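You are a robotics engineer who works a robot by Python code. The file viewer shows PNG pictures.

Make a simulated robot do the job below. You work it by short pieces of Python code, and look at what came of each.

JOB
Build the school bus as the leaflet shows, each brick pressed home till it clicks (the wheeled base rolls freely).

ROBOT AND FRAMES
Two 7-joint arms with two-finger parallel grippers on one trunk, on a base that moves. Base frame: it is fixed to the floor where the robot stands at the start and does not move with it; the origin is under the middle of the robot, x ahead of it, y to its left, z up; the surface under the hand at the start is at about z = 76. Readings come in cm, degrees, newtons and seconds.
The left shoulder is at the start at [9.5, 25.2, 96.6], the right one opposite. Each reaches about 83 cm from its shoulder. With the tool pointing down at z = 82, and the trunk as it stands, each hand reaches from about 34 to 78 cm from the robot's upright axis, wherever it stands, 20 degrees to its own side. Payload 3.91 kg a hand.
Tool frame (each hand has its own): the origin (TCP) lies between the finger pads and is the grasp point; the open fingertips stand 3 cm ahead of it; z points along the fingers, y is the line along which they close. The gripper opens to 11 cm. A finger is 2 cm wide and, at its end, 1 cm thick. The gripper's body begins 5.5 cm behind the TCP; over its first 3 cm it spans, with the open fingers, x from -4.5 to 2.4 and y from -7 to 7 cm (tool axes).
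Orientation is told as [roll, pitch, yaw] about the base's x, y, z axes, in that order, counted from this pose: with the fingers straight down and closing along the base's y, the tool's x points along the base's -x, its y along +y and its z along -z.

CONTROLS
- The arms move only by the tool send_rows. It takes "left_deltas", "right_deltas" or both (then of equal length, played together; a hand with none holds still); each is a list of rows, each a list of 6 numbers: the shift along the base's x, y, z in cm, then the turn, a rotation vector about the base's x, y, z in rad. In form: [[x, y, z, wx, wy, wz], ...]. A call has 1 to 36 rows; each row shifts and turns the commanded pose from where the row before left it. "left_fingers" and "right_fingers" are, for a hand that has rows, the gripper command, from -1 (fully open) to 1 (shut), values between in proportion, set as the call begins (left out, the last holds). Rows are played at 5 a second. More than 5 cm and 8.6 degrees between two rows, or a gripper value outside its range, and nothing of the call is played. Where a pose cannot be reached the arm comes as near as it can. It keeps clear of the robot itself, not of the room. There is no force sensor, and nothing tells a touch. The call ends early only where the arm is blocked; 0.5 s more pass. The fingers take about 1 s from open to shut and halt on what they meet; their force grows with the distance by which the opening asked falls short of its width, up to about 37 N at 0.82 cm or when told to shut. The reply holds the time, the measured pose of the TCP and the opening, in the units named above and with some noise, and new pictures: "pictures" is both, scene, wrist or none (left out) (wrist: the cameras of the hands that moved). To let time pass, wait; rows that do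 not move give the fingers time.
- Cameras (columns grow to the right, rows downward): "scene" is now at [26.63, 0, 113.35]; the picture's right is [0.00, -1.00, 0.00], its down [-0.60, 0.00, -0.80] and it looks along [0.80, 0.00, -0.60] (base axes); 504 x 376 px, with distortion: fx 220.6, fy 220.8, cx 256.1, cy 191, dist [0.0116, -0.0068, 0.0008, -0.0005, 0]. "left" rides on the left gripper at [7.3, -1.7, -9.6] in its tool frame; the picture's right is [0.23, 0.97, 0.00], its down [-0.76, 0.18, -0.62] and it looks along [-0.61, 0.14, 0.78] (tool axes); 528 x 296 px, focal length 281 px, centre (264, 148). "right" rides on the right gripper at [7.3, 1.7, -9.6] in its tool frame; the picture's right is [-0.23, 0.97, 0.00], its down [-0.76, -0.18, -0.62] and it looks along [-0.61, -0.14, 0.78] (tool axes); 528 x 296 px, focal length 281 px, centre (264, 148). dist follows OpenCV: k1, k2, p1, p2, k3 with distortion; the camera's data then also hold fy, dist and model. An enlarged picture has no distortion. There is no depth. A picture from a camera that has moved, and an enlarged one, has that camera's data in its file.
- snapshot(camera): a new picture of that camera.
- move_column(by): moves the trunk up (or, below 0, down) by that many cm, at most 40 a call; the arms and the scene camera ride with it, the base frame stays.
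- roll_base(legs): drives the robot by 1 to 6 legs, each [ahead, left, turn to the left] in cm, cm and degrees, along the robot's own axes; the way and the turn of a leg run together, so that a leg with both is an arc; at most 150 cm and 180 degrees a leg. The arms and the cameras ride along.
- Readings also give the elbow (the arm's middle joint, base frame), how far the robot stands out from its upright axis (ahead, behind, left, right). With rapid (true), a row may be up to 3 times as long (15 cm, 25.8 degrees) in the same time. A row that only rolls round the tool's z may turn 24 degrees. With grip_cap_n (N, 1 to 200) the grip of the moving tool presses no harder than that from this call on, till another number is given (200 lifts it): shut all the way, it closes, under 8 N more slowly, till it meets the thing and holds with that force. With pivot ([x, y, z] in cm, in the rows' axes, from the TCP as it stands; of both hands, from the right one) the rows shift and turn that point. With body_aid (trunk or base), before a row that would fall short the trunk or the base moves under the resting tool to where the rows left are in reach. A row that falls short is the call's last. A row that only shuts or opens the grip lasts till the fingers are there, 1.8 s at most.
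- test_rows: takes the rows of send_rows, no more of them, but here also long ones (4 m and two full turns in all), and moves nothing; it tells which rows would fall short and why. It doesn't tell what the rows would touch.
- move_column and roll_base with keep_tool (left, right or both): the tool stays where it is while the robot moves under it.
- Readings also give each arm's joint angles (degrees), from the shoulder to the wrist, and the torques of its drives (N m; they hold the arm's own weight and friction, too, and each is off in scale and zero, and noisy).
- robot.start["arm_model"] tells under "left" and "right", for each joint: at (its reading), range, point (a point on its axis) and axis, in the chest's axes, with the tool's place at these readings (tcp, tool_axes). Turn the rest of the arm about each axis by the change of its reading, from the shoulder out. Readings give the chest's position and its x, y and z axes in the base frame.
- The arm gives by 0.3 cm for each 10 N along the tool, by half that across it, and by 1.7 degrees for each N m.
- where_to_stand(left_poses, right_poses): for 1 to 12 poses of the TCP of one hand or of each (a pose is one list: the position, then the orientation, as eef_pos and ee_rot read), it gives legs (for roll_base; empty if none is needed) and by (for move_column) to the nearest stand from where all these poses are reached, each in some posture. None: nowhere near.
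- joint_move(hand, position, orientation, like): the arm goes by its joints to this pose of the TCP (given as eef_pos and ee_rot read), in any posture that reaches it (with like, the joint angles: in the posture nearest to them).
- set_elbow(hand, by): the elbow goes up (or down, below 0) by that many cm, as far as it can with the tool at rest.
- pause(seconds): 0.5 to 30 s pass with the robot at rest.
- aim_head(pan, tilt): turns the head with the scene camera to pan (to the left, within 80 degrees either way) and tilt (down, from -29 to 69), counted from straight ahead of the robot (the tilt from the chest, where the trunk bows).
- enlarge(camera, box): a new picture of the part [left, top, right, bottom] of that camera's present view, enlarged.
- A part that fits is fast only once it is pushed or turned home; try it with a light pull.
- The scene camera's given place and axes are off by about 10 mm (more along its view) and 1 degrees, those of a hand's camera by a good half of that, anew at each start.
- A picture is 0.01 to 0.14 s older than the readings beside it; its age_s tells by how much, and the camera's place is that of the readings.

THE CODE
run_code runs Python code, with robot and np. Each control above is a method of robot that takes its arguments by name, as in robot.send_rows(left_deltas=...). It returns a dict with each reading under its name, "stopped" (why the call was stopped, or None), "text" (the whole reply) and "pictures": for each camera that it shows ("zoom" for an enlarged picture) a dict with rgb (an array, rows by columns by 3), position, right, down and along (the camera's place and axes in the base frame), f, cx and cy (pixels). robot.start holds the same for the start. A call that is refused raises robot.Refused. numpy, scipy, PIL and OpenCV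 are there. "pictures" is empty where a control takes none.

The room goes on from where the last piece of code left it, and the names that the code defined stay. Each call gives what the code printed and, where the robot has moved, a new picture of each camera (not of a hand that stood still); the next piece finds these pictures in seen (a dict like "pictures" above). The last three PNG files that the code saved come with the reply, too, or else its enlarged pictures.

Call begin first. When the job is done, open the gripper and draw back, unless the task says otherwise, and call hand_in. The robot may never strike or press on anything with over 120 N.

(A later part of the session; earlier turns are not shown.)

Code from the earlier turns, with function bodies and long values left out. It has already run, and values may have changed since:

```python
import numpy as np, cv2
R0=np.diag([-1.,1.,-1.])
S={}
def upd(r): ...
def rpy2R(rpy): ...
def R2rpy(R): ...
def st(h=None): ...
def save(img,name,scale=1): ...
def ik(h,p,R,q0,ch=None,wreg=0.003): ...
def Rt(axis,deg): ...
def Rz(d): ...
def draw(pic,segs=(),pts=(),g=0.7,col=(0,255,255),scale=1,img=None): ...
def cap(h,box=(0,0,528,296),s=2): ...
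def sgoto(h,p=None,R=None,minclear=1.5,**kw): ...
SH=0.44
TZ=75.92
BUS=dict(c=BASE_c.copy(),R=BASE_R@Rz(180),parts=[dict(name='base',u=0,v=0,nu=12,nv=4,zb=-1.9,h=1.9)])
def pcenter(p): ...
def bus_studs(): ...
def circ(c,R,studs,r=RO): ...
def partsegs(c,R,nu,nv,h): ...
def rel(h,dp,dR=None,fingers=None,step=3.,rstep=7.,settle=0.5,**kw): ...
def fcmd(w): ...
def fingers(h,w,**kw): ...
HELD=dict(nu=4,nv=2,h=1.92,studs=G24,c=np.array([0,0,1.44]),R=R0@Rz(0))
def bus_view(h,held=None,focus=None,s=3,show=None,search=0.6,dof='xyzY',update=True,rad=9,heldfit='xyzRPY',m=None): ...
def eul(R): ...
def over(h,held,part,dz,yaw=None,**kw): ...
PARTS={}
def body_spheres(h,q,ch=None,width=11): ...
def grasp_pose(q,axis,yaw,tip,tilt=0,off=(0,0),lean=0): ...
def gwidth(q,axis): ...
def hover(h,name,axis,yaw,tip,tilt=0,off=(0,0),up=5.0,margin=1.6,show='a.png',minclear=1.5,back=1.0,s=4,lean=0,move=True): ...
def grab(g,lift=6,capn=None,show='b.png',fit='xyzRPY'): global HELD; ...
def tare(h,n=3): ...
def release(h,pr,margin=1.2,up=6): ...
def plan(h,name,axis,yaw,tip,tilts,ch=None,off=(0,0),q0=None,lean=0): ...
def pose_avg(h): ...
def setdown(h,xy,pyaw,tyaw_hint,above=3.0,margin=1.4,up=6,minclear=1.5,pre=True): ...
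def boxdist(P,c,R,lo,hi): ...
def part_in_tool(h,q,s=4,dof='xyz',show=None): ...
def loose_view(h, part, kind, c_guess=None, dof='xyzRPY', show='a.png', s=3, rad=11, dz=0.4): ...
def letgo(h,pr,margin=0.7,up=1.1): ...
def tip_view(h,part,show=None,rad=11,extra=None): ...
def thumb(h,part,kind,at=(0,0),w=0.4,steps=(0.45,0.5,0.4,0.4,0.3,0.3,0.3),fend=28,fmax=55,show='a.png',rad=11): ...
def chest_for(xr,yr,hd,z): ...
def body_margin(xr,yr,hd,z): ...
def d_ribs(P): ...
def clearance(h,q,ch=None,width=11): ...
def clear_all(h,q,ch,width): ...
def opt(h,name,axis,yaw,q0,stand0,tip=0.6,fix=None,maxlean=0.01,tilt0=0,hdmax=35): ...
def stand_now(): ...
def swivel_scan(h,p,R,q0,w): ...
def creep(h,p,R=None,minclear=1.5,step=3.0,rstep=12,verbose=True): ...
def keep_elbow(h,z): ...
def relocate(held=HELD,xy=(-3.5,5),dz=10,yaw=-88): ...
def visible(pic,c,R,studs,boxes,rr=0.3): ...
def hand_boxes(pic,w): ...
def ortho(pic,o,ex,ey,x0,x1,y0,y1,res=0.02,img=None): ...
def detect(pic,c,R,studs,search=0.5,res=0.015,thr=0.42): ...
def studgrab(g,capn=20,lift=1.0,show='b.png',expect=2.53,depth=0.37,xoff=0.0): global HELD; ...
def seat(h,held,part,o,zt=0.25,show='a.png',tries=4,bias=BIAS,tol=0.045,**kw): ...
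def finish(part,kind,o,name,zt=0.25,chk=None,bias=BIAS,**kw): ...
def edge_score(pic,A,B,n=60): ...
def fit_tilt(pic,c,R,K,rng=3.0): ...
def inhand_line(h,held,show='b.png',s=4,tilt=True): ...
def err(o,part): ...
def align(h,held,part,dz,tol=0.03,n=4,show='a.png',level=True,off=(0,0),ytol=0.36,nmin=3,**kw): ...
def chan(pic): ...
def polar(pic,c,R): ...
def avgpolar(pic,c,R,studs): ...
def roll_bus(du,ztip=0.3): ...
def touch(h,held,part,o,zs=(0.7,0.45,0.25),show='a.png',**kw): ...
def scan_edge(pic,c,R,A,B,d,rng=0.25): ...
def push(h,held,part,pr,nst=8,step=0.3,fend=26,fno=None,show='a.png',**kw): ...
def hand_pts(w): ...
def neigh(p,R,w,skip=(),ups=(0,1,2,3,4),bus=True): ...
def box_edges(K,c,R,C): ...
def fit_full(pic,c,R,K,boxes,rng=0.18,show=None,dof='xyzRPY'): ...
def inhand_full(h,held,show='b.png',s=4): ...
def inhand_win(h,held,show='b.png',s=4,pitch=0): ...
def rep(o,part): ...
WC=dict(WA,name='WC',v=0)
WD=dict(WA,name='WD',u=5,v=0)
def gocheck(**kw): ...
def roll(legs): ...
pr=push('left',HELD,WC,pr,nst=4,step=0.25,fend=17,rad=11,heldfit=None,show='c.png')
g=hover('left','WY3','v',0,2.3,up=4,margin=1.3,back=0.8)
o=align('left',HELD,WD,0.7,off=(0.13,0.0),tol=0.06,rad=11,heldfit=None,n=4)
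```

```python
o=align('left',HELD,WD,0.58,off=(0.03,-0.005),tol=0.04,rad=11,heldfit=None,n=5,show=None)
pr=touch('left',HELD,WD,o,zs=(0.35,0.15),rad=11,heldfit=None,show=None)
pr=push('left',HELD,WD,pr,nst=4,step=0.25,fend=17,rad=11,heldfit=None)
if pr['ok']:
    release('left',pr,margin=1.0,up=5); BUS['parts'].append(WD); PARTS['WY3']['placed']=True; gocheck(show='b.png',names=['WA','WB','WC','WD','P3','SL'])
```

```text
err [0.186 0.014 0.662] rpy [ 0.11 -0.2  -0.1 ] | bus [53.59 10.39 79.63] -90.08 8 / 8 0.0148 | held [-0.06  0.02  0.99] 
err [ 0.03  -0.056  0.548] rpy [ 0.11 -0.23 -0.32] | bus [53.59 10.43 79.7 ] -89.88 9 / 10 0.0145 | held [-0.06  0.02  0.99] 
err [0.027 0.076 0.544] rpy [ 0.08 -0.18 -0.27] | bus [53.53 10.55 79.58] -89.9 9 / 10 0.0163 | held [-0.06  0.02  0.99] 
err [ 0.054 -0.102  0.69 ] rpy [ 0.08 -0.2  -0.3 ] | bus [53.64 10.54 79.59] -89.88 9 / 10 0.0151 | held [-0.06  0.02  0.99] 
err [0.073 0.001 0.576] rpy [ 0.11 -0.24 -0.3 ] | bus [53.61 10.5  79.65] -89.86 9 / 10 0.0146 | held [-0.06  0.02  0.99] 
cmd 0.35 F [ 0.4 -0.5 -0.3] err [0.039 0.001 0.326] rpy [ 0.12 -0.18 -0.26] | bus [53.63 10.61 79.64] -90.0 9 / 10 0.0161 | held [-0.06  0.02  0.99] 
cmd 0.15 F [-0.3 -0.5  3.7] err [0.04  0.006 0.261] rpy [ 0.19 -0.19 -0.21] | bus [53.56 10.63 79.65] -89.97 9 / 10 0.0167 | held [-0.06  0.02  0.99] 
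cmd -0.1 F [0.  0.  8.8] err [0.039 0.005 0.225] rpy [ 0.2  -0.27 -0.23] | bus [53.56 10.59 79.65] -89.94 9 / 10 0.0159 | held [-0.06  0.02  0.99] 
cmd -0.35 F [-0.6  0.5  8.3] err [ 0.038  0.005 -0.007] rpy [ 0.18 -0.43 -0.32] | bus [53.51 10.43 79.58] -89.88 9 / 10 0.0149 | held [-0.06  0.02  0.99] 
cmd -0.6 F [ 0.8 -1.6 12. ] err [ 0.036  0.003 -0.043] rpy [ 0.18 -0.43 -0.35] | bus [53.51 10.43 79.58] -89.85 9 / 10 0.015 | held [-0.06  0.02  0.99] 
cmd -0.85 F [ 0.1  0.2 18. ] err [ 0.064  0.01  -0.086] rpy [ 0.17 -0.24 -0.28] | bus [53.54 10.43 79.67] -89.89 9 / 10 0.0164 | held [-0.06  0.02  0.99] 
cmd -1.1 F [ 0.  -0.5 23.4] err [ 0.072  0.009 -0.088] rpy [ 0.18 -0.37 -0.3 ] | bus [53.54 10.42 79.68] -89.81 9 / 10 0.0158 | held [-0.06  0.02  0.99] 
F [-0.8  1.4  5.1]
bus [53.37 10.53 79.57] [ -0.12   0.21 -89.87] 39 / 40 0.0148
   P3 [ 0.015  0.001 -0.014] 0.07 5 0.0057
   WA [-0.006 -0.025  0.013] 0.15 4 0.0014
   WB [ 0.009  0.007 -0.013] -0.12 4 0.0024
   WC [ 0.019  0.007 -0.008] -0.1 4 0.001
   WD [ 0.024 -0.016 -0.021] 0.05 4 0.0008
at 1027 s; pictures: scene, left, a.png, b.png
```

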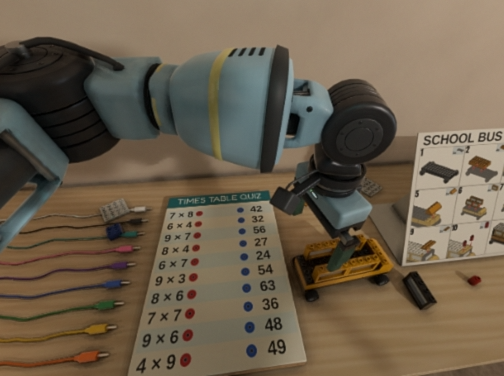

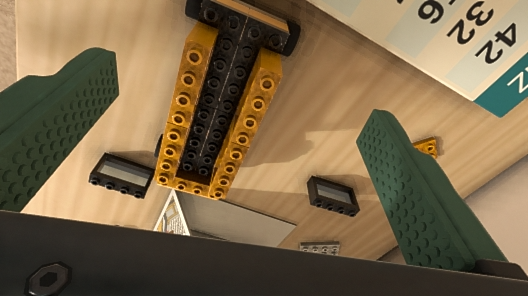

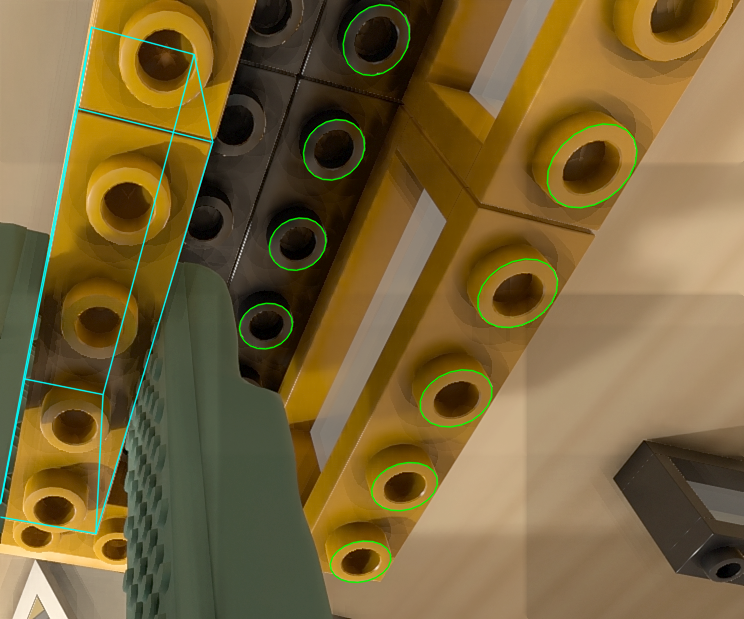

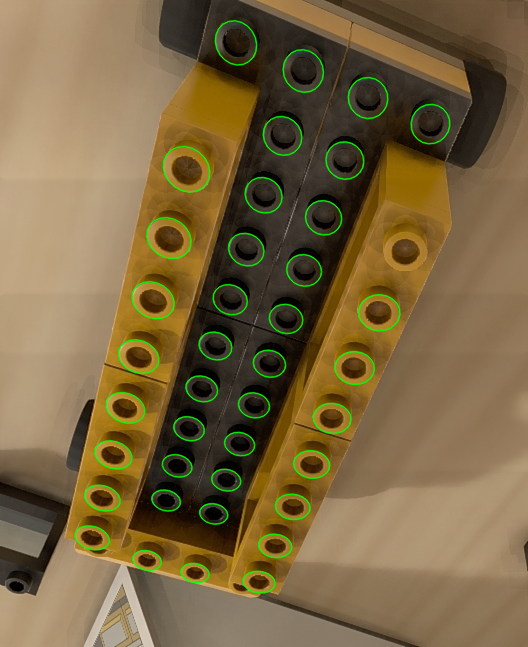

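```python
import inspect
st(); print(stand_now())
plan('left','W2','u',-63,0.15,[0,-10])
plan('left','W2','v',26,0.15,[0,-10])
for ax,yw in(('u',-63),('v',26)):
    p_,R_=grasp_pose(PARTS['W2'],ax,yw,0.15); print(ax,neigh(p_,R_,8.0,skip=('W2',)))
for xy in([69,13.5],[66,14]):
    for yw in(-90,-60,0):
        p_=np.r_[xy,TZ+3.15]; R_=Rz(yw)@R0; q_,e_,m_=ik('left',p_,R_,np.array(S['left_joint angles']),None); print(xy,yw,q_.round(),round(e_,2),neigh(p_,R_,8.0))
r_=robot.snapshot(camera='scene'); save(r_['pictures']['scene'],'a.png',2)
```

```text
left [54.21, 19.19, 94.52] [0.0, 0.4, -80.3] w 10.96 q [130.0, 11.1, -95.1, 94.4, 99.7, -86.5, 27.4] elb [61.07, 48.93, 115.2]
right [8.54, -6.51, 108.16] [0.2, 0.0, 124.9] w 10.97 q [96.8, 137.7, -37.2, 140.9, -50.8, 97.9, 44.0] elb [-20.38, 1.59, 121.32]
t 1026.7 stopped None
[12.42, 39.87, -25.0, 110.71]
W2 u 0 [83.2 65.1 79.1] [  0.   0. -63.] [ 98.  64. -78.  73.  83. -80. -30.] e 0.0 [(66.15, 'body'), (3.59, 'body')]
W2 u -10 [83.  65.5 79.2] [  0. -10. -63.] [ 89.  69. -68.  77.  87. -72. -33.] e 0.0 [(67.6, 'body'), (4.48, 'body')]
W2 v 0 [83.2 65.1 79.1] [ 0.  0. 27.] [ 98.  64. -78.  73.  83. -80.  60.] e 0.0 [(64.19, 'cam'), (4.41, 'body')]
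W2 v -10 [82.8 64.9 79.2] [ -0. -10.  27.] [ 95.  68. -76.  84.  72. -76.  69.] e 0.0 [(62.93, 'cam'), (5.86, 'body')]
u {}
v {}
[69, 13.5] -90 [107.  -4. -87.  41.  79. -83. -19.] 0.0 {'YP': 1.59}
[69, 13.5] -60 [107.  -4. -87.  41.  79. -83.  11.] 0.0 {}
[69, 13.5] 0 [107.  -4. -87.  41.  79. -83.  71.] 0.0 {'quiz': 2.13}
[66, 14] -90 [108.  -0. -90.  54.  80. -83. -10.] 0.0 {'bus WB': 2.42, 'bus WA': 2.43, 'wheels': 2.82}
[66, 14] -60 [108.  -0. -90.  54.  80. -83.  20.] 0.0 {'bus WA': 2.17, 'bus WB': 2.21}
[66, 14] 0 [108.  -0. -90.  54.  80. -83.  80.] 0.0 {'bus WA': 1.07, 'bus WB': 1.17, 'quiz': 1.89}
at 1027 s; pictures: a.png
```

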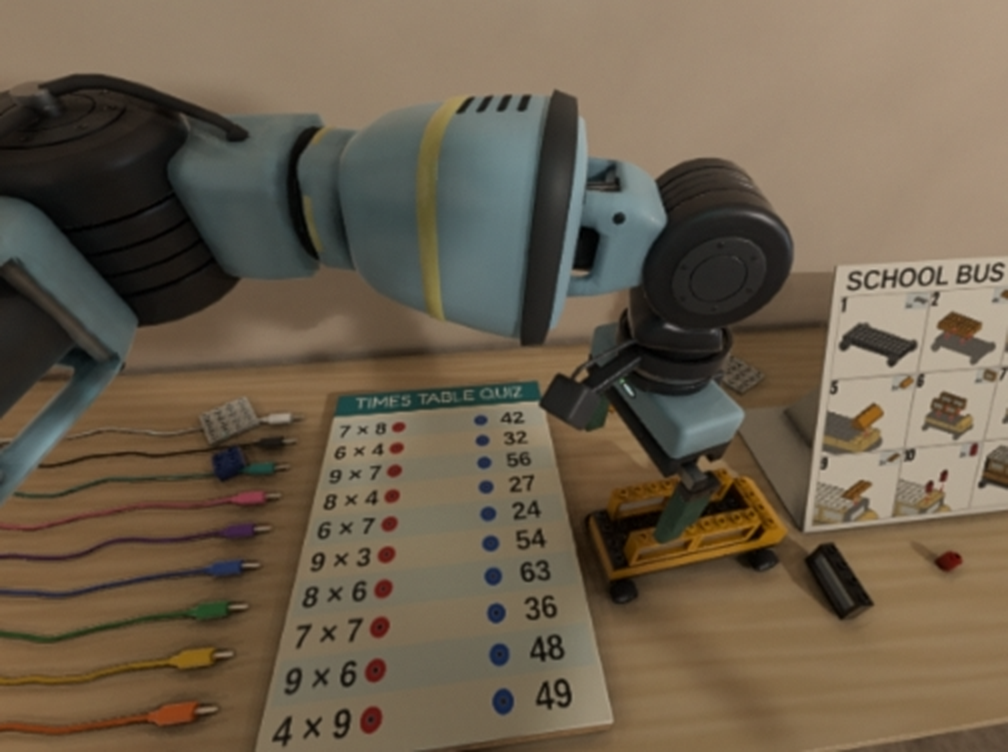

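```python
sgoto('left',[62,30,97],[0,0,-70])
sgoto('left',[78,60,92],[0,0,-63])
g=hover('left','W2','u',-63,0.15,up=5,margin=1.6)
print(g['p'].round(2),R2rpy(g['R']).round(1),neigh(g['p'],g['R'],8.0,skip=('W2',)))
```

```text
W2 at [83.1  65.21 77.  ] 26.71 16 / 16 0.0029 moved [-0.13  0.13  0.  ]
path [(66.24, 'body'), (3.73, 'body')]
[83.1  65.21 79.07] [  0.    0.  -63.3] {}
at 1033 s; pictures: scene, left, a.png
```

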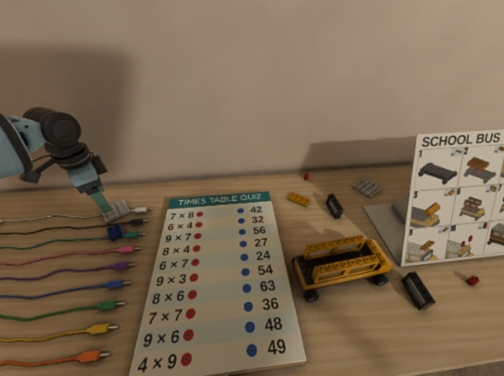

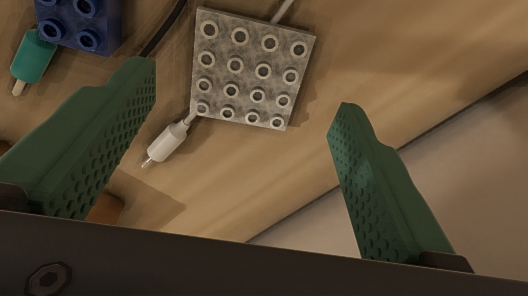

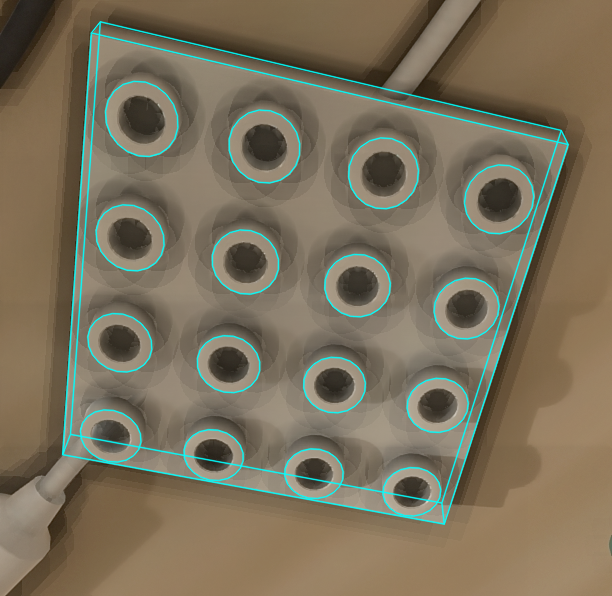

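```python
fingers('left',7.5)
grab(g,lift=5,capn=20,show='b.png')
st('left')
```

```text
grip 6.33 expected 6.36
inhand [0.045 0.    2.007] [ 0.15  0.11 90.12] 16 / 16 0.0081
  shift [ 0.04  0.   -0.06] [0.15 0.11 0.12]
left [83.02, 65.09, 84.14] [-0.4, -0.1, -63.7] w 6.33 q [114.7, 66.4, -95.1, 75.3, 90.9, -80.3, -29.6] elb [56.39, 79.58, 108.38]
t 1038.7 stopped None
at 1039 s; pictures: scene, left, b.png
```

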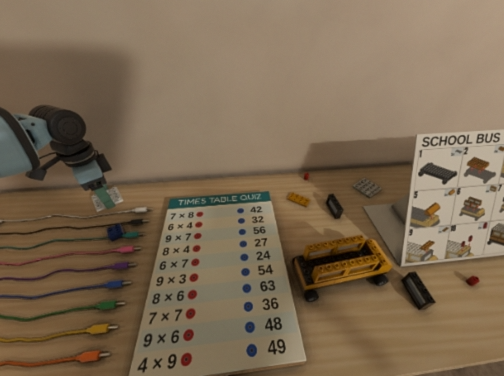

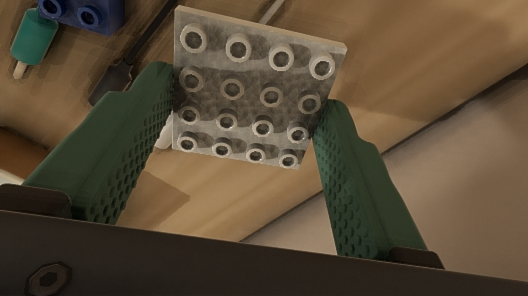

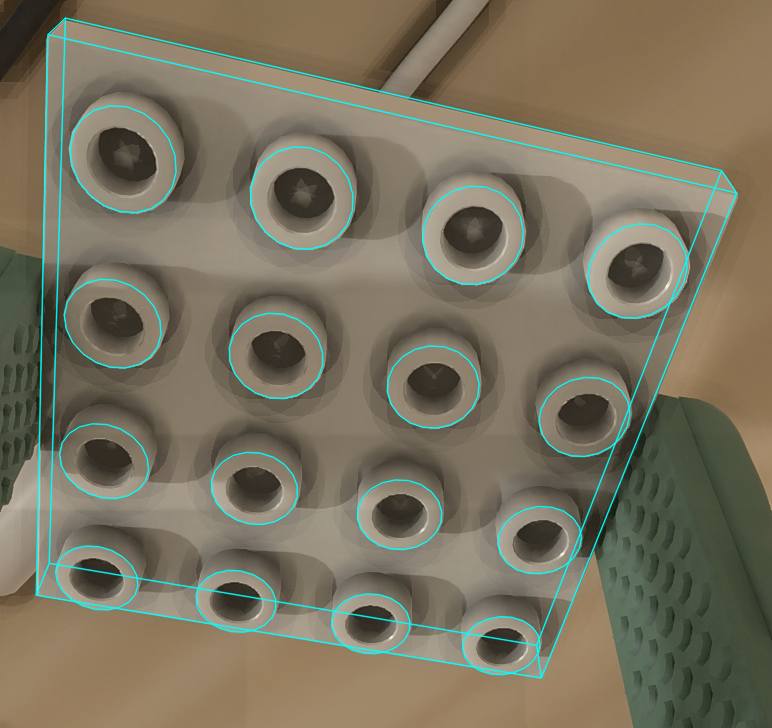

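```python
p_=np.r_[67.5,13.0,TZ+3.15]; print(neigh(p_,Rz(-90)@R0,8.0,skip=('W2',)))
sgoto('left',[80,60,91],[0,0,-70])
sgoto('left',[68.5,16,91],[0,0,-90])
setdown('left',[67.5,13.0],0,-90,above=3.0,margin=1.2,up=6)
fingers('left',9,grip_cap_n=200)
st('left')
```

```text
{'YP': 2.35}
setdown F [-0.3  2.7  3.9]
left [67.53, 13.16, 84.97] [0.5, -0.2, -90.6] w 9.01 q [115.5, -1.7, -95.3, 50.2, 89.8, -83.1, -13.1] elb [57.59, 42.27, 107.42]
t 1050.6 stopped None
at 1051 s; pictures: scene, left
```

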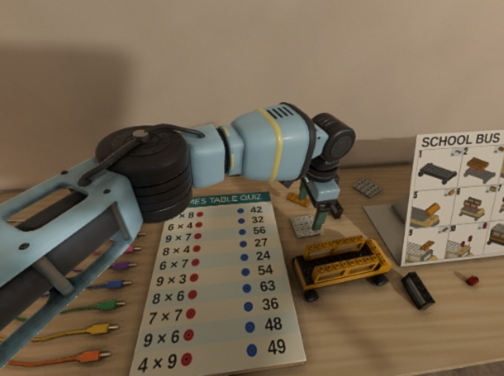

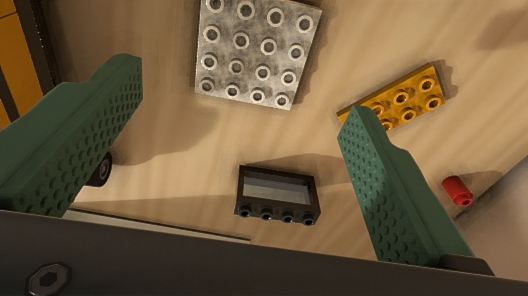

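```python
KF=dict(name='KF',u=9,v=0,nu=1,nv=4,zb=2.56,h=3.84,rot=90)
KR=dict(name='KR',u=0,v=0,nu=1,nv=4,zb=2.56,h=3.84,rot=90)
plan('left','WK2','u',-90,2.0,[0])
p_,R_=grasp_pose(PARTS['WK2'],'u',-90,2.0); print(p_,neigh(p_,R_,8.0,skip=('WK2',)))
for up in (0,5,10):
    q_,e_,m_=ik('left',p_+[0,0,up],R_,np.array(S['left_joint angles']),None); print(up,q_.round(),round(e_,2),clearance('left',q_,width=8))
for part in(KF,KR):
    for dz in(0,6):
        pp=BUS['c']+BUS['R']@(pcenter(part)+[0,0,dz+0.7]); q_,e_,m_=ik('left',pp,Rz(-90)@R0,np.array(S['left_joint angles']),None); print(part['name'],pp.round(1),q_.round(),round(e_,2),clearance('left',q_,width=8))
```

```text
WK2 u 0 [71.4  3.1 80.9] [  0.   0. -91.] [109. -23. -78.  11.  72. -77. -32.] e 6.08 [(8.75, 'body'), (14.58, 'body')]
[71.39986123  3.06318239 80.92      ] {}
0 [109. -23. -78.  11.  72. -77. -32.] 6.08 ((8.75, 'body'), (14.58, 'body'))
5 [115. -23. -88.  11.  84. -81. -31.] 5.61 ((8.24, 'body'), (14.28, 'body'))
10 [119. -23. -88.  11.  88. -85. -31.] 5.44 ((8.37, 'body'), (14.18, 'body'))
KF [53.4  4.9 86.7] [115. -16. -92.  52.  87. -87.   4.] 0.0 ((6.11, 'body'), (28.77, 'body'))
KF [53.4  4.9 92.7] [122. -16. -91.  53.  93. -90.   4.] 0.0 ((7.72, 'body'), (28.77, 'body'))
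KR [53.4 19.3 86.7] [119.  11. -97.  96.  89. -83.  20.] 0.0 ((20.16, 'body'), (24.96, 'fore'))
KR [53.4 19.3 92.7] [126.  11. -95.  96.  96. -86.  20.] 0.0 ((20.94, 'body'), (25.09, 'fore'))
at 1051 s; pictures: none, as the robot has not moved
```

```python
sgoto('left',[67.5,15,97],[0,0,-90])
sgoto('left',[64.4,37.7,100],[0,0,-90])
st('left')
roll([[-5.7,-4.35,0]])
roll([[0,0,25]])
print(stand_now())
```

```text
left [64.5, 37.52, 99.9] [-0.3, -0.3, -89.9] w 9.01 q [129.2, 44.2, -87.5, 108.3, 99.9, -96.4, 0.1] elb [61.49, 67.98, 114.79]
t 1054.1 stopped None
[5.39, 38.69, -25.3] None []
[5.24, 38.45, -0.0] None []
[5.24, 38.45, -0.0, 111.34]
at 1057 s; pictures: scene, right, left
```

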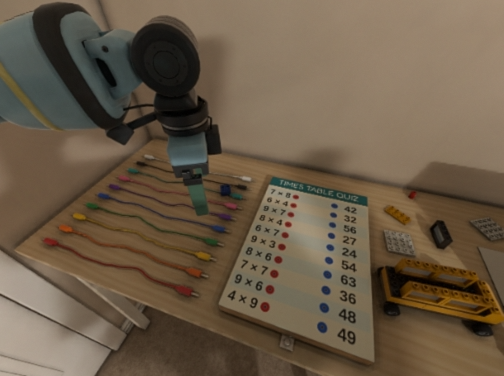

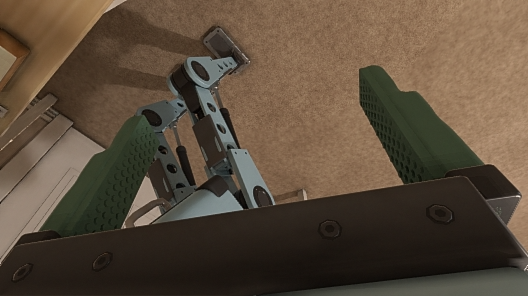

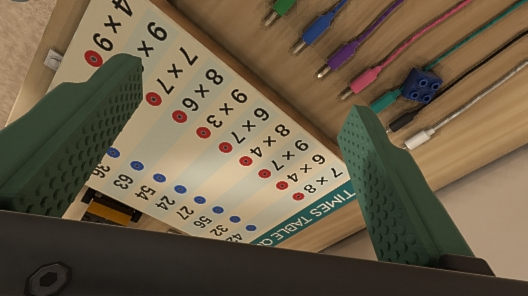

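```python
roll([[-0.5,-40.4,0]])
st(); print(stand_now())
plan('left','WK1','u',-95,2.0,[0])
p_,R_=grasp_pose(PARTS['WK1'],'u',-95,2.0); print(p_,neigh(p_,R_,8.0,skip=('WK1',)))
for part in(KF,KR):
    for dz in(0,6):
        pp=BUS['c']+BUS['R']@(pcenter(part)+[0,0,dz+0.7]); q_,e_,m_=ik('left',pp,Rz(-90)@R0,np.array(S['left_joint angles']),None); print(part['name'],pp.round(1),q_.round(),round(e_,2),clearance('left',q_,width=8))
```

```text
[4.7, -1.71, 0.1] None []
left [53.05, 18.03, 99.93] [-0.4, -0.1, -64.6] w 9.01 q [129.2, 44.1, -87.5, 108.1, 99.9, -96.5, 0.1] elb [37.35, 44.07, 114.88]
right [21.44, -45.78, 108.0] [0.2, 0.0, 150.1] w 10.97 q [96.6, 137.4, -38.6, 141.7, -51.9, 97.0, 44.3] elb [-8.13, -51.27, 121.63]
t 1061.2 stopped None
[4.7, -1.71, 0.1, 111.27]
WK1 u 0 [46.  -3.6 80.9] [  0.   0. -95.] [ 112.   11. -100.  103.   80.  -81.   -2.] e 0.0 [(1.82, 'finger'), (35.58, 'body')]
[46.04914185 -3.60105952 80.92      ] {}
KF [53.4  4.9 86.7] [118.  24. -96. 100.  88. -83. -13.] 0.0 ((6.11, 'body'), (28.77, 'body'))
KF [53.4  4.9 92.7] [125.  24. -95. 101.  95. -86. -13.] 0.0 ((7.72, 'body'), (28.77, 'body'))
KR [53.4 19.3 86.7] [116.  46. -94. 109.  86. -85. -27.] 0.0 ((20.16, 'body'), (30.02, 'body'))
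KR [53.4 19.3 92.7] [124.  46. -93. 110.  93. -89. -27.] 0.0 ((20.94, 'body'), (30.02, 'body'))
at 1061 s; pictures: scene, right, left
```

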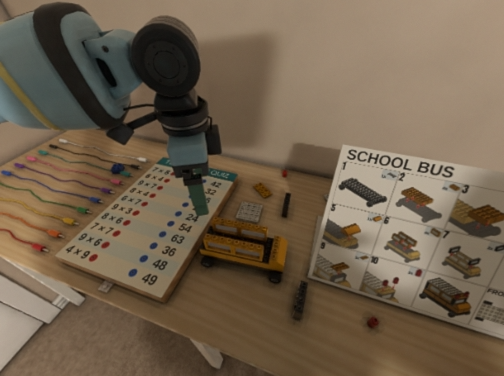

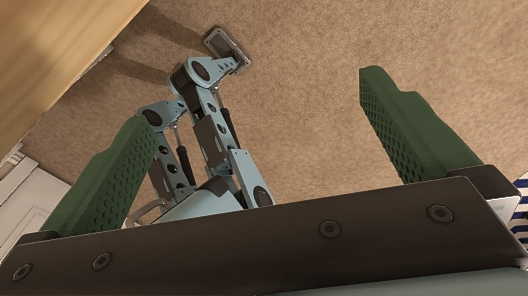

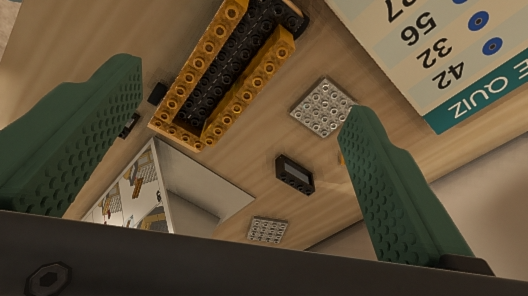

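```python
r_=upd(robot.aim_head(pan=-35,tilt=35)); save(r_['pictures']['scene'],'a.png',2)
```

```text
at 1063 s; pictures: scene, a.png
```

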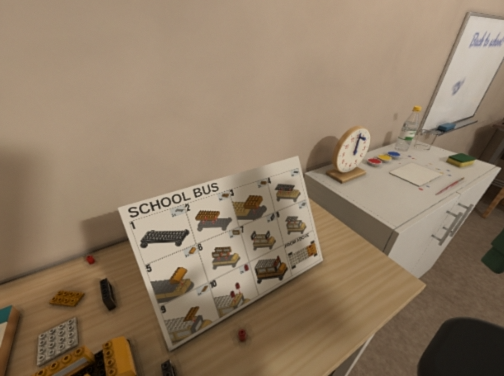

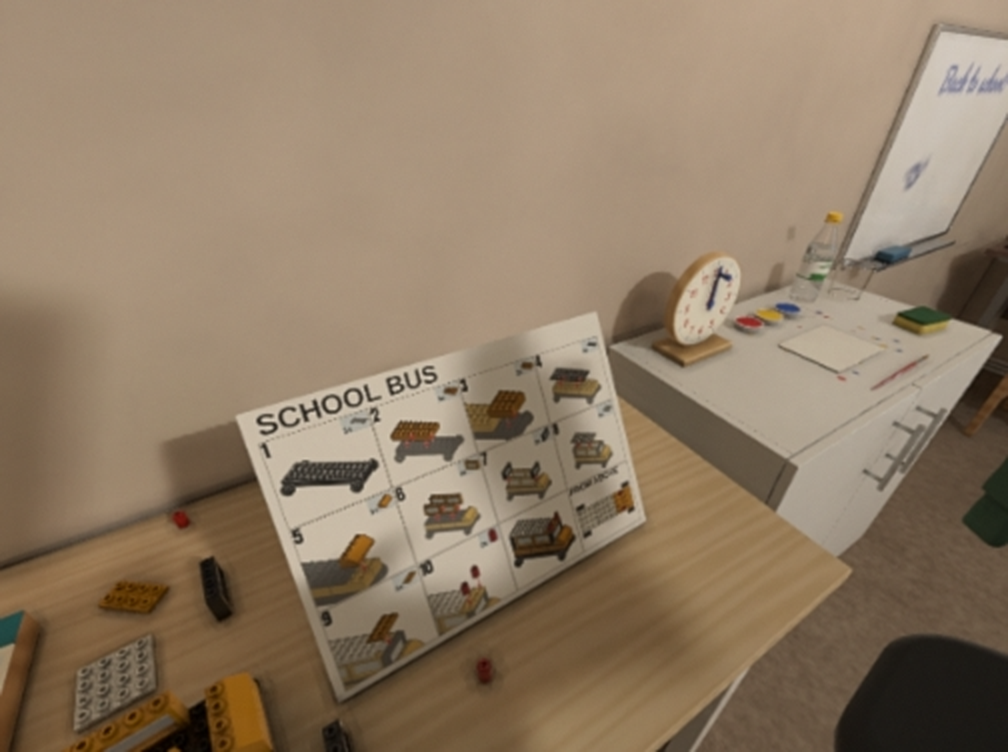

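```python
r_=robot.enlarge(camera='scene',box=[238,212,326,278]); save(r_['pictures']['zoom'],'a.png',2)
r_=robot.enlarge(camera='scene',box=[240,228,328,294]); save(r_['pictures']['zoom'],'b.png',2)
r_=robot.enlarge(camera='scene',box=[155,268,265,350]); save(r_['pictures']['zoom'],'c.png',2)
```

```text
at 1063 s; pictures: a.png, b.png, c.png
```

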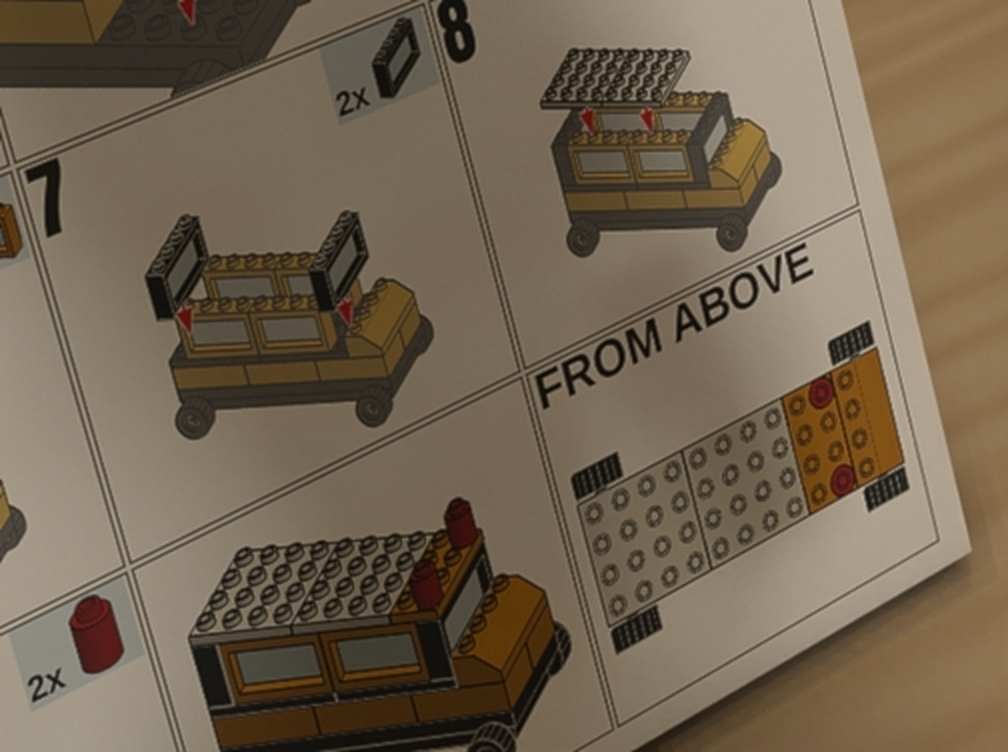

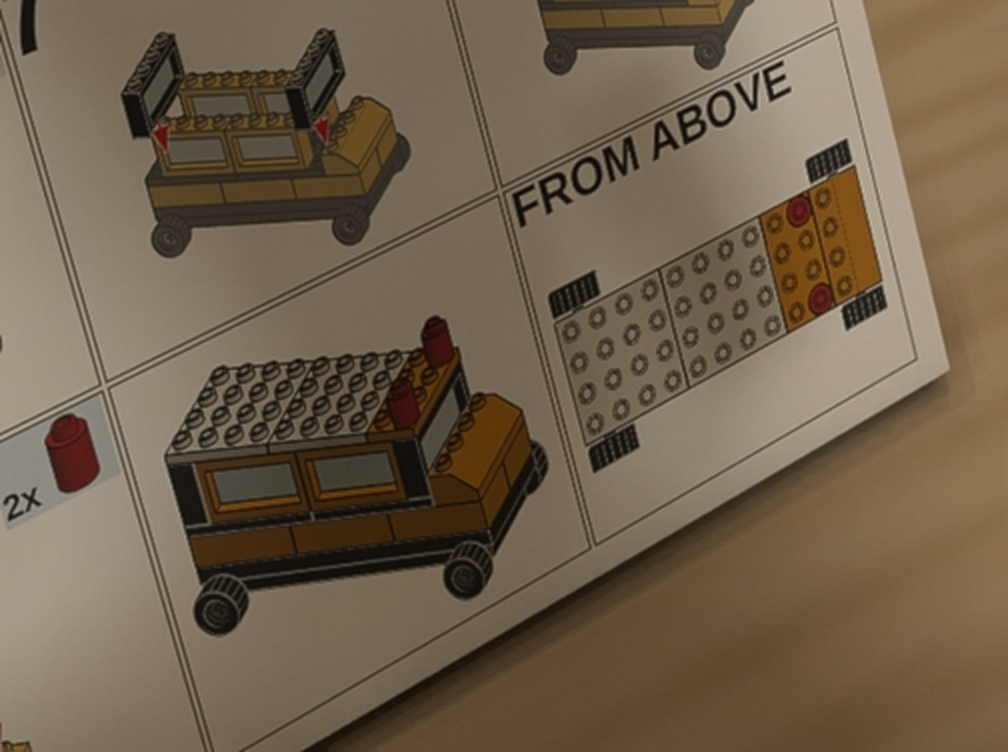

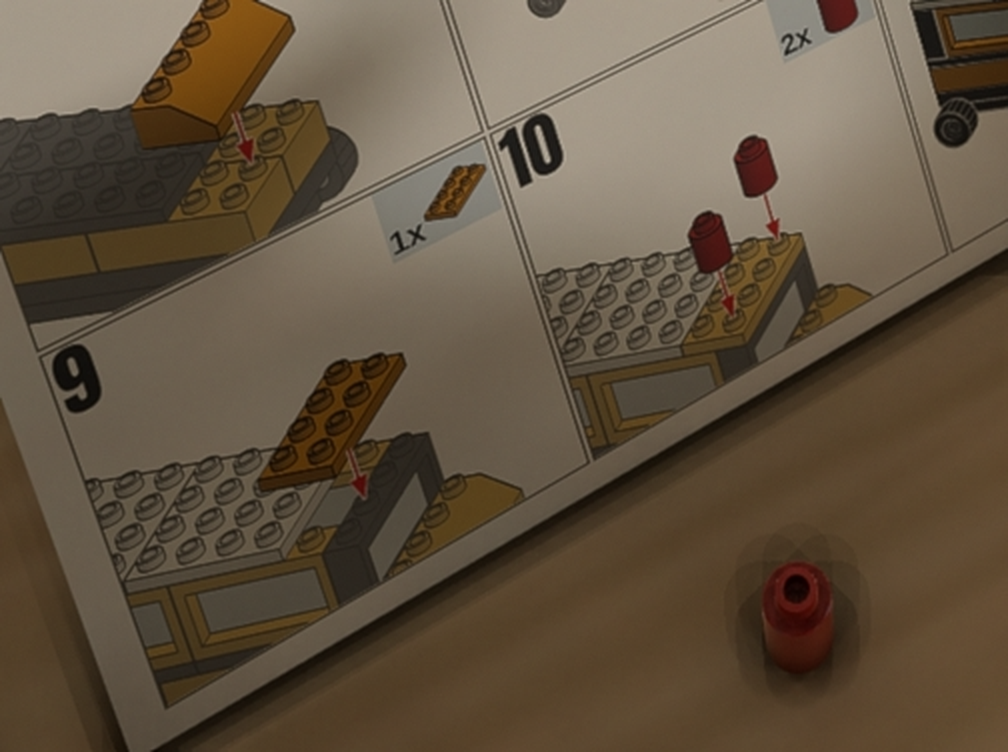

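```python
upd(robot.aim_head(pan=5,tilt=42))
sgoto('left',[46,5,95],[0,0,-90])
sgoto('left',[46,-2,92],[0,0,-95],fingers=fcmd(7.8))
g=hover('left','WK1','u',-95,2.0,off=(0,-0.35),up=4.0,margin=1.4,s=5)
print(g['p'].round(2),R2rpy(g['R']).round(1),neigh(g['p'],g['R'],7.8,skip=('WK1',)))
```

```text
WK1 at [46.18 -3.65 80.36] 174.67 4 / 4 0.0022 moved [ 0.13 -0.05  0.16]
path [(1.91, 'finger'), (35.44, 'body')]
[46.22 -3.31 81.08] [  0.    0.  -95.3] {}
at 1069 s; pictures: scene, left, a.png
```

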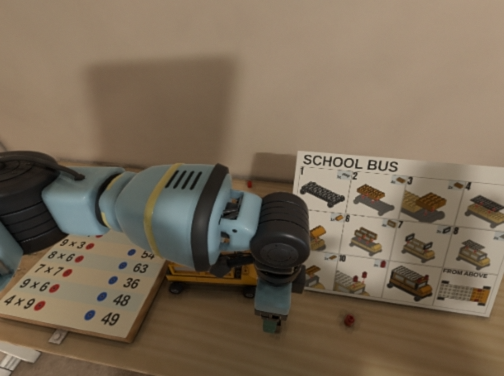

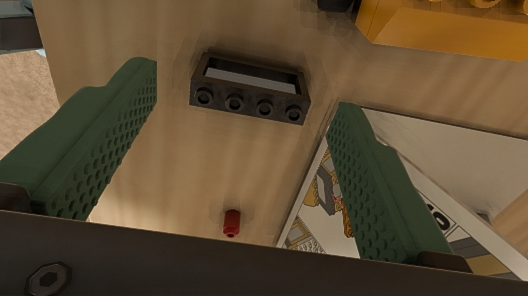

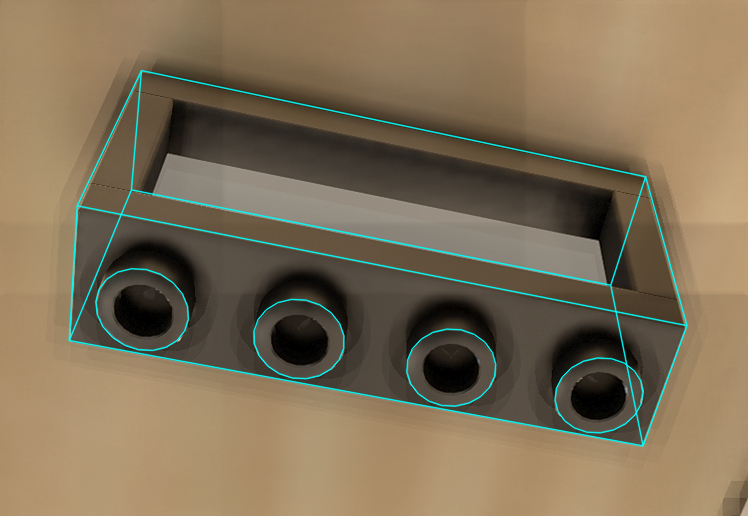

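```python
grab(g,lift=5,capn=200,show=None,fit=None)
print(HELD['c'].round(3))
inhand_line('left',HELD,show='b.png',s=5)
inhand_full('left',dict(HELD),show='c.png',s=5)
print(HELD['c'].round(3),eul(R0@HELD['R']).round(2))
```

```text
grip 6.28 expected 6.36
[-0.35  0.    0.72]
inhand [-0.423 -0.001  0.684] shift [-0.07 -0.   -0.04] [0.01 1.22 0.96] 4 0.0126 tilt [np.float64(-0.0), np.float32(0.176), np.float32(0.015)]
inhand full [-0.378 -0.004  0.642] shift [ 0.05 -0.   -0.04] [ 0.37 -0.9  -1.31] {'n': 4, 'ne': 15, 'no': 17, 'rs': 0.0039}
[-0.423 -0.001  0.684] [ 1.000e-02  1.220e+00 -8.904e+01]
at 1074 s; pictures: scene, left, b.png, c.png
```

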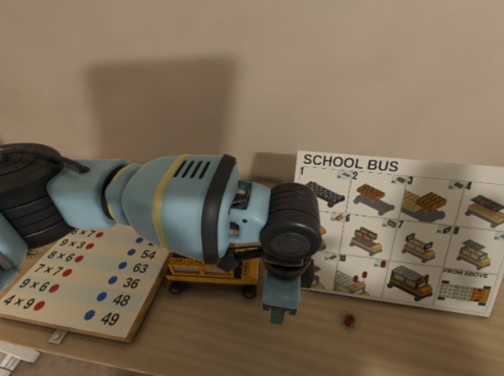

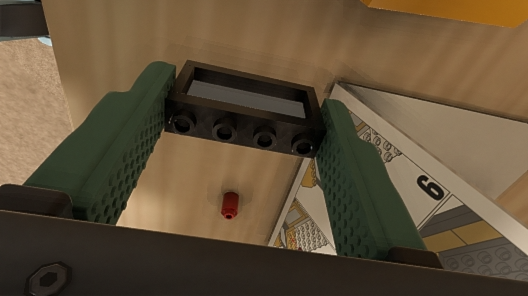

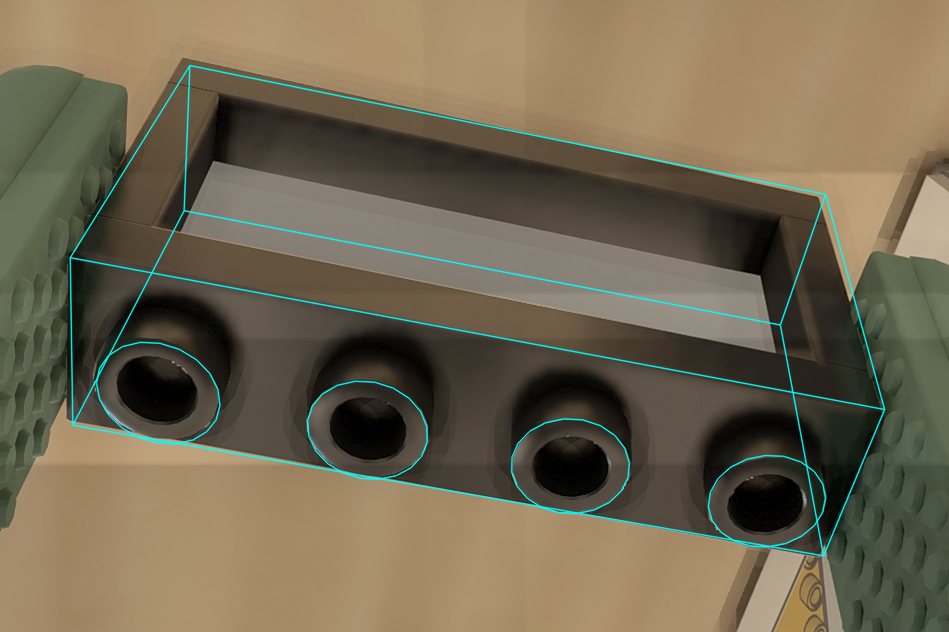

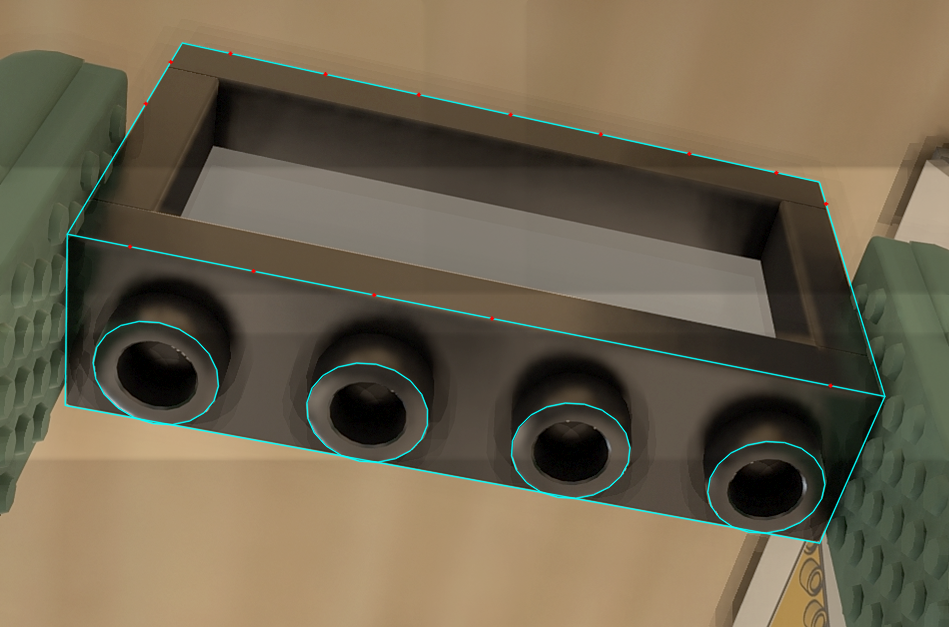

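```python
inhand_full('left',HELD,show=None,s=5); inhand_full('left',HELD,show=None,s=5)
print(HELD['c'].round(3),eul(R0@HELD['R']).round(2))
sgoto('left',[46,0,94],[0,0,-90])
sgoto('left',[53.4,20.5,94],[0,0,-90]); upd(robot.pause(seconds=0.5))
o=bus_view('left',HELD,pcenter(KR),show='a.png',search=0.7,rad=14,heldfit=None); rep(o,KR)
```

```text
inhand full [-0.378 -0.004  0.642] shift [ 0.04 -0.   -0.04] [ 0.36 -0.9  -1.32] {'n': 4, 'ne': 16, 'no': 17, 'rs': 0.004}
inhand full [-0.376 -0.004  0.641] shift [ 0.  0. -0.] [ 0.02 -0.01  0.  ] {'n': 4, 'ne': 15, 'no': 17, 'rs': 0.0028}
[-0.376 -0.004  0.641] [  0.36   0.31 -90.36]
err [-0.761  0.19   7.648] rpy [ 0.29 -0.27 -0.62] | bus [53.46 10.47 79.53] -89.84 20 / 20 0.0172 | held [-0.38 -0.    0.64]
at 1077 s; pictures: scene, left, a.png
```

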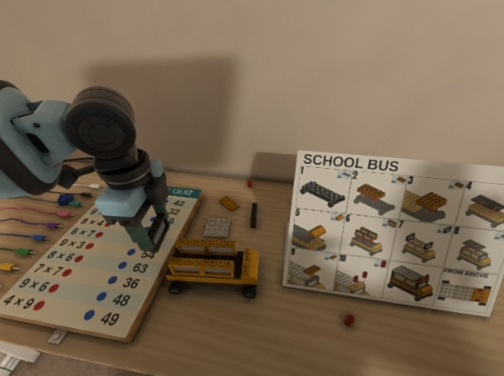

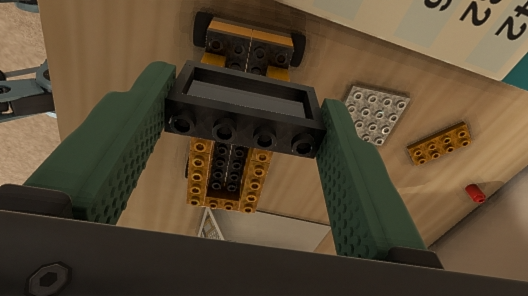

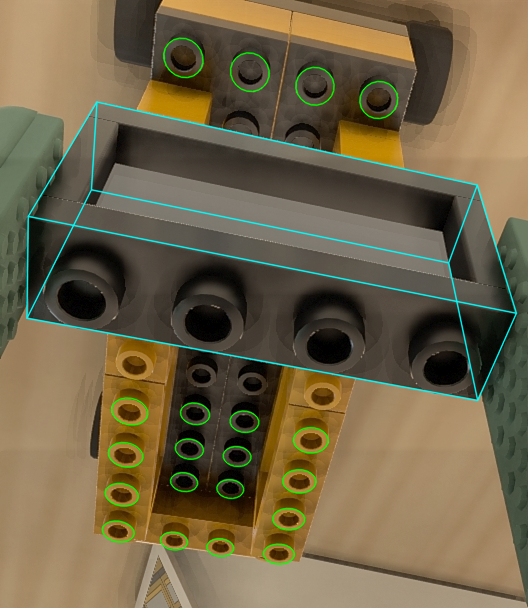

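```python
o=align('left',HELD,KR,4.6,off=(-0.5,0),tol=0.08,n=2,show=None,rad=12,heldfit=None)
o=align('left',HELD,KR,0.9,off=(-0.4,0),tol=0.04,n=3,show='a.png',rad=12,heldfit=None)
```

```text
err [-0.763  0.196  7.649] rpy [ 0.29 -0.27 -0.66] | bus [53.46 10.47 79.52] -89.81 20 / 20 0.0171 | held [-0.38 -0.    0.64] 
err [-0.556 -0.141  4.498] rpy [ 0.3  -0.35  0.16] | bus [53.42 10.46 79.57] -89.77 21 / 22 0.0186 | held [-0.38 -0.    0.64] 
err [-0.556 -0.141  4.499] rpy [ 0.3  -0.35  0.16] | bus [53.42 10.46 79.57] -89.77 21 / 22 0.0184 | held [-0.38 -0.    0.64] 
err [-0.347  0.087  0.917] rpy [ 0.26 -0.32  0.12] | bus [53.43 10.44 79.56] -89.7 16 / 16 0.0208 | held [-0.38 -0.    0.64] 
err [-0.334 -0.015  0.928] rpy [ 0.25 -0.29  0.15] | bus [53.41 10.44 79.47] -89.78 13 / 16 0.0171 | held [-0.38 -0.    0.64]
at 1083 s; pictures: scene, left, a.png
```

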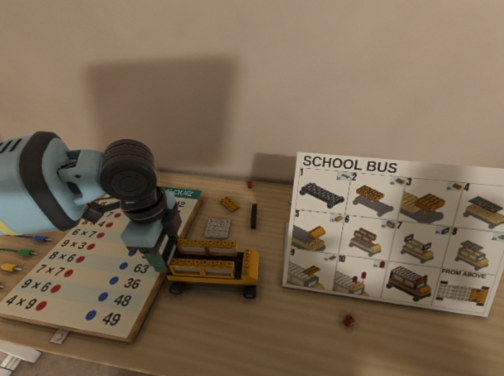

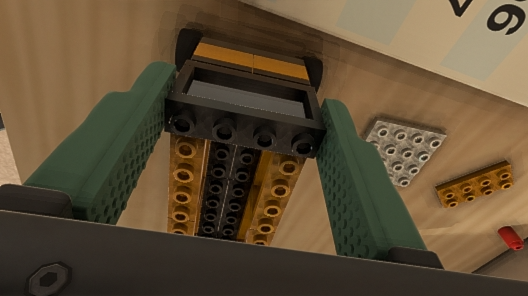

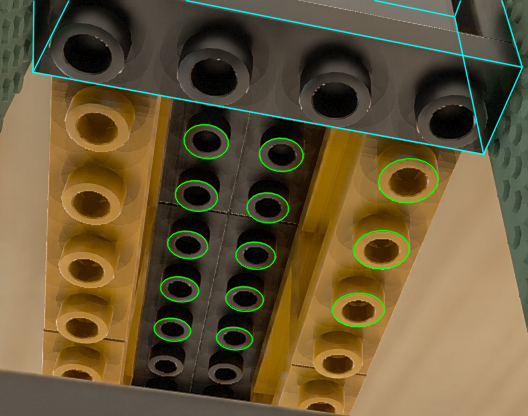

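```python
def widebus(box=(150,20,345,245),s=4,dof='xyzRPY',show='a.png',parts=('A','B','P1','P2','WA','WC'),held=True):
    m=cap('left',box,s); o=bus_view('left',HELD if held else None,None,m=m,dof=dof,search=0.35,heldfit=None,update=False); w=o['w']
    segs=[]
    for q in BUS['parts']:
        if q['name'] in parts: segs+=partsegs(o['c']+o['R']@pcenter(q),o['R'],q['nu'],q['nv'],q['h'])
    a=draw(w,partsegs(o['hc'],o['hR'],HELD['nu'],HELD['nv'],HELD['h'])) if held else None
    a=draw(w,segs+circ(o['c'],o['R'],bus_studs()[o['i']['I']]),col=(0,255,0),img=a)
    if show: save(a,show)
    return o
o=widebus(); rep(o,KR); print(eul(o['R']).round(2)); save(o['w'],'b.png')
w=o['w']
for nm,z in(('plate top',2.56-SH),('plate bottom',1.92-SH),('brick bottom',-SH)):
    print(nm,scan_edge(w,o['c'],o['R'],[-9.58,-2.8,z],[-9.58,2.8,z],[1,0,0]))
print('held bottom edge',scan_edge(w,o['hc'],o['hR'],[-2.8,-0.78,-4.28],[2.8,-0.78,-4.28],[0,1,0]))
```

```text
err [-0.323 -0.008  0.887] rpy [ 0.35 -0.54  0.09] | bus [53.41 10.47 79.47] -89.72 16 / 16 0.0099 | held [-0.38 -0.    0.64] 
[ -0.1    0.26 -89.72]
plate top [(0.04, 1.65), (-0.02, 1.57)]
plate bottom [(-0.025, 0.68)]
brick bottom [(-0.015, 0.82), (-0.05, 0.42)]
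held bottom edge [(-0.02, 1.68), (-0.075, 1.58)]
at 1083 s; pictures: a.png, b.png
```

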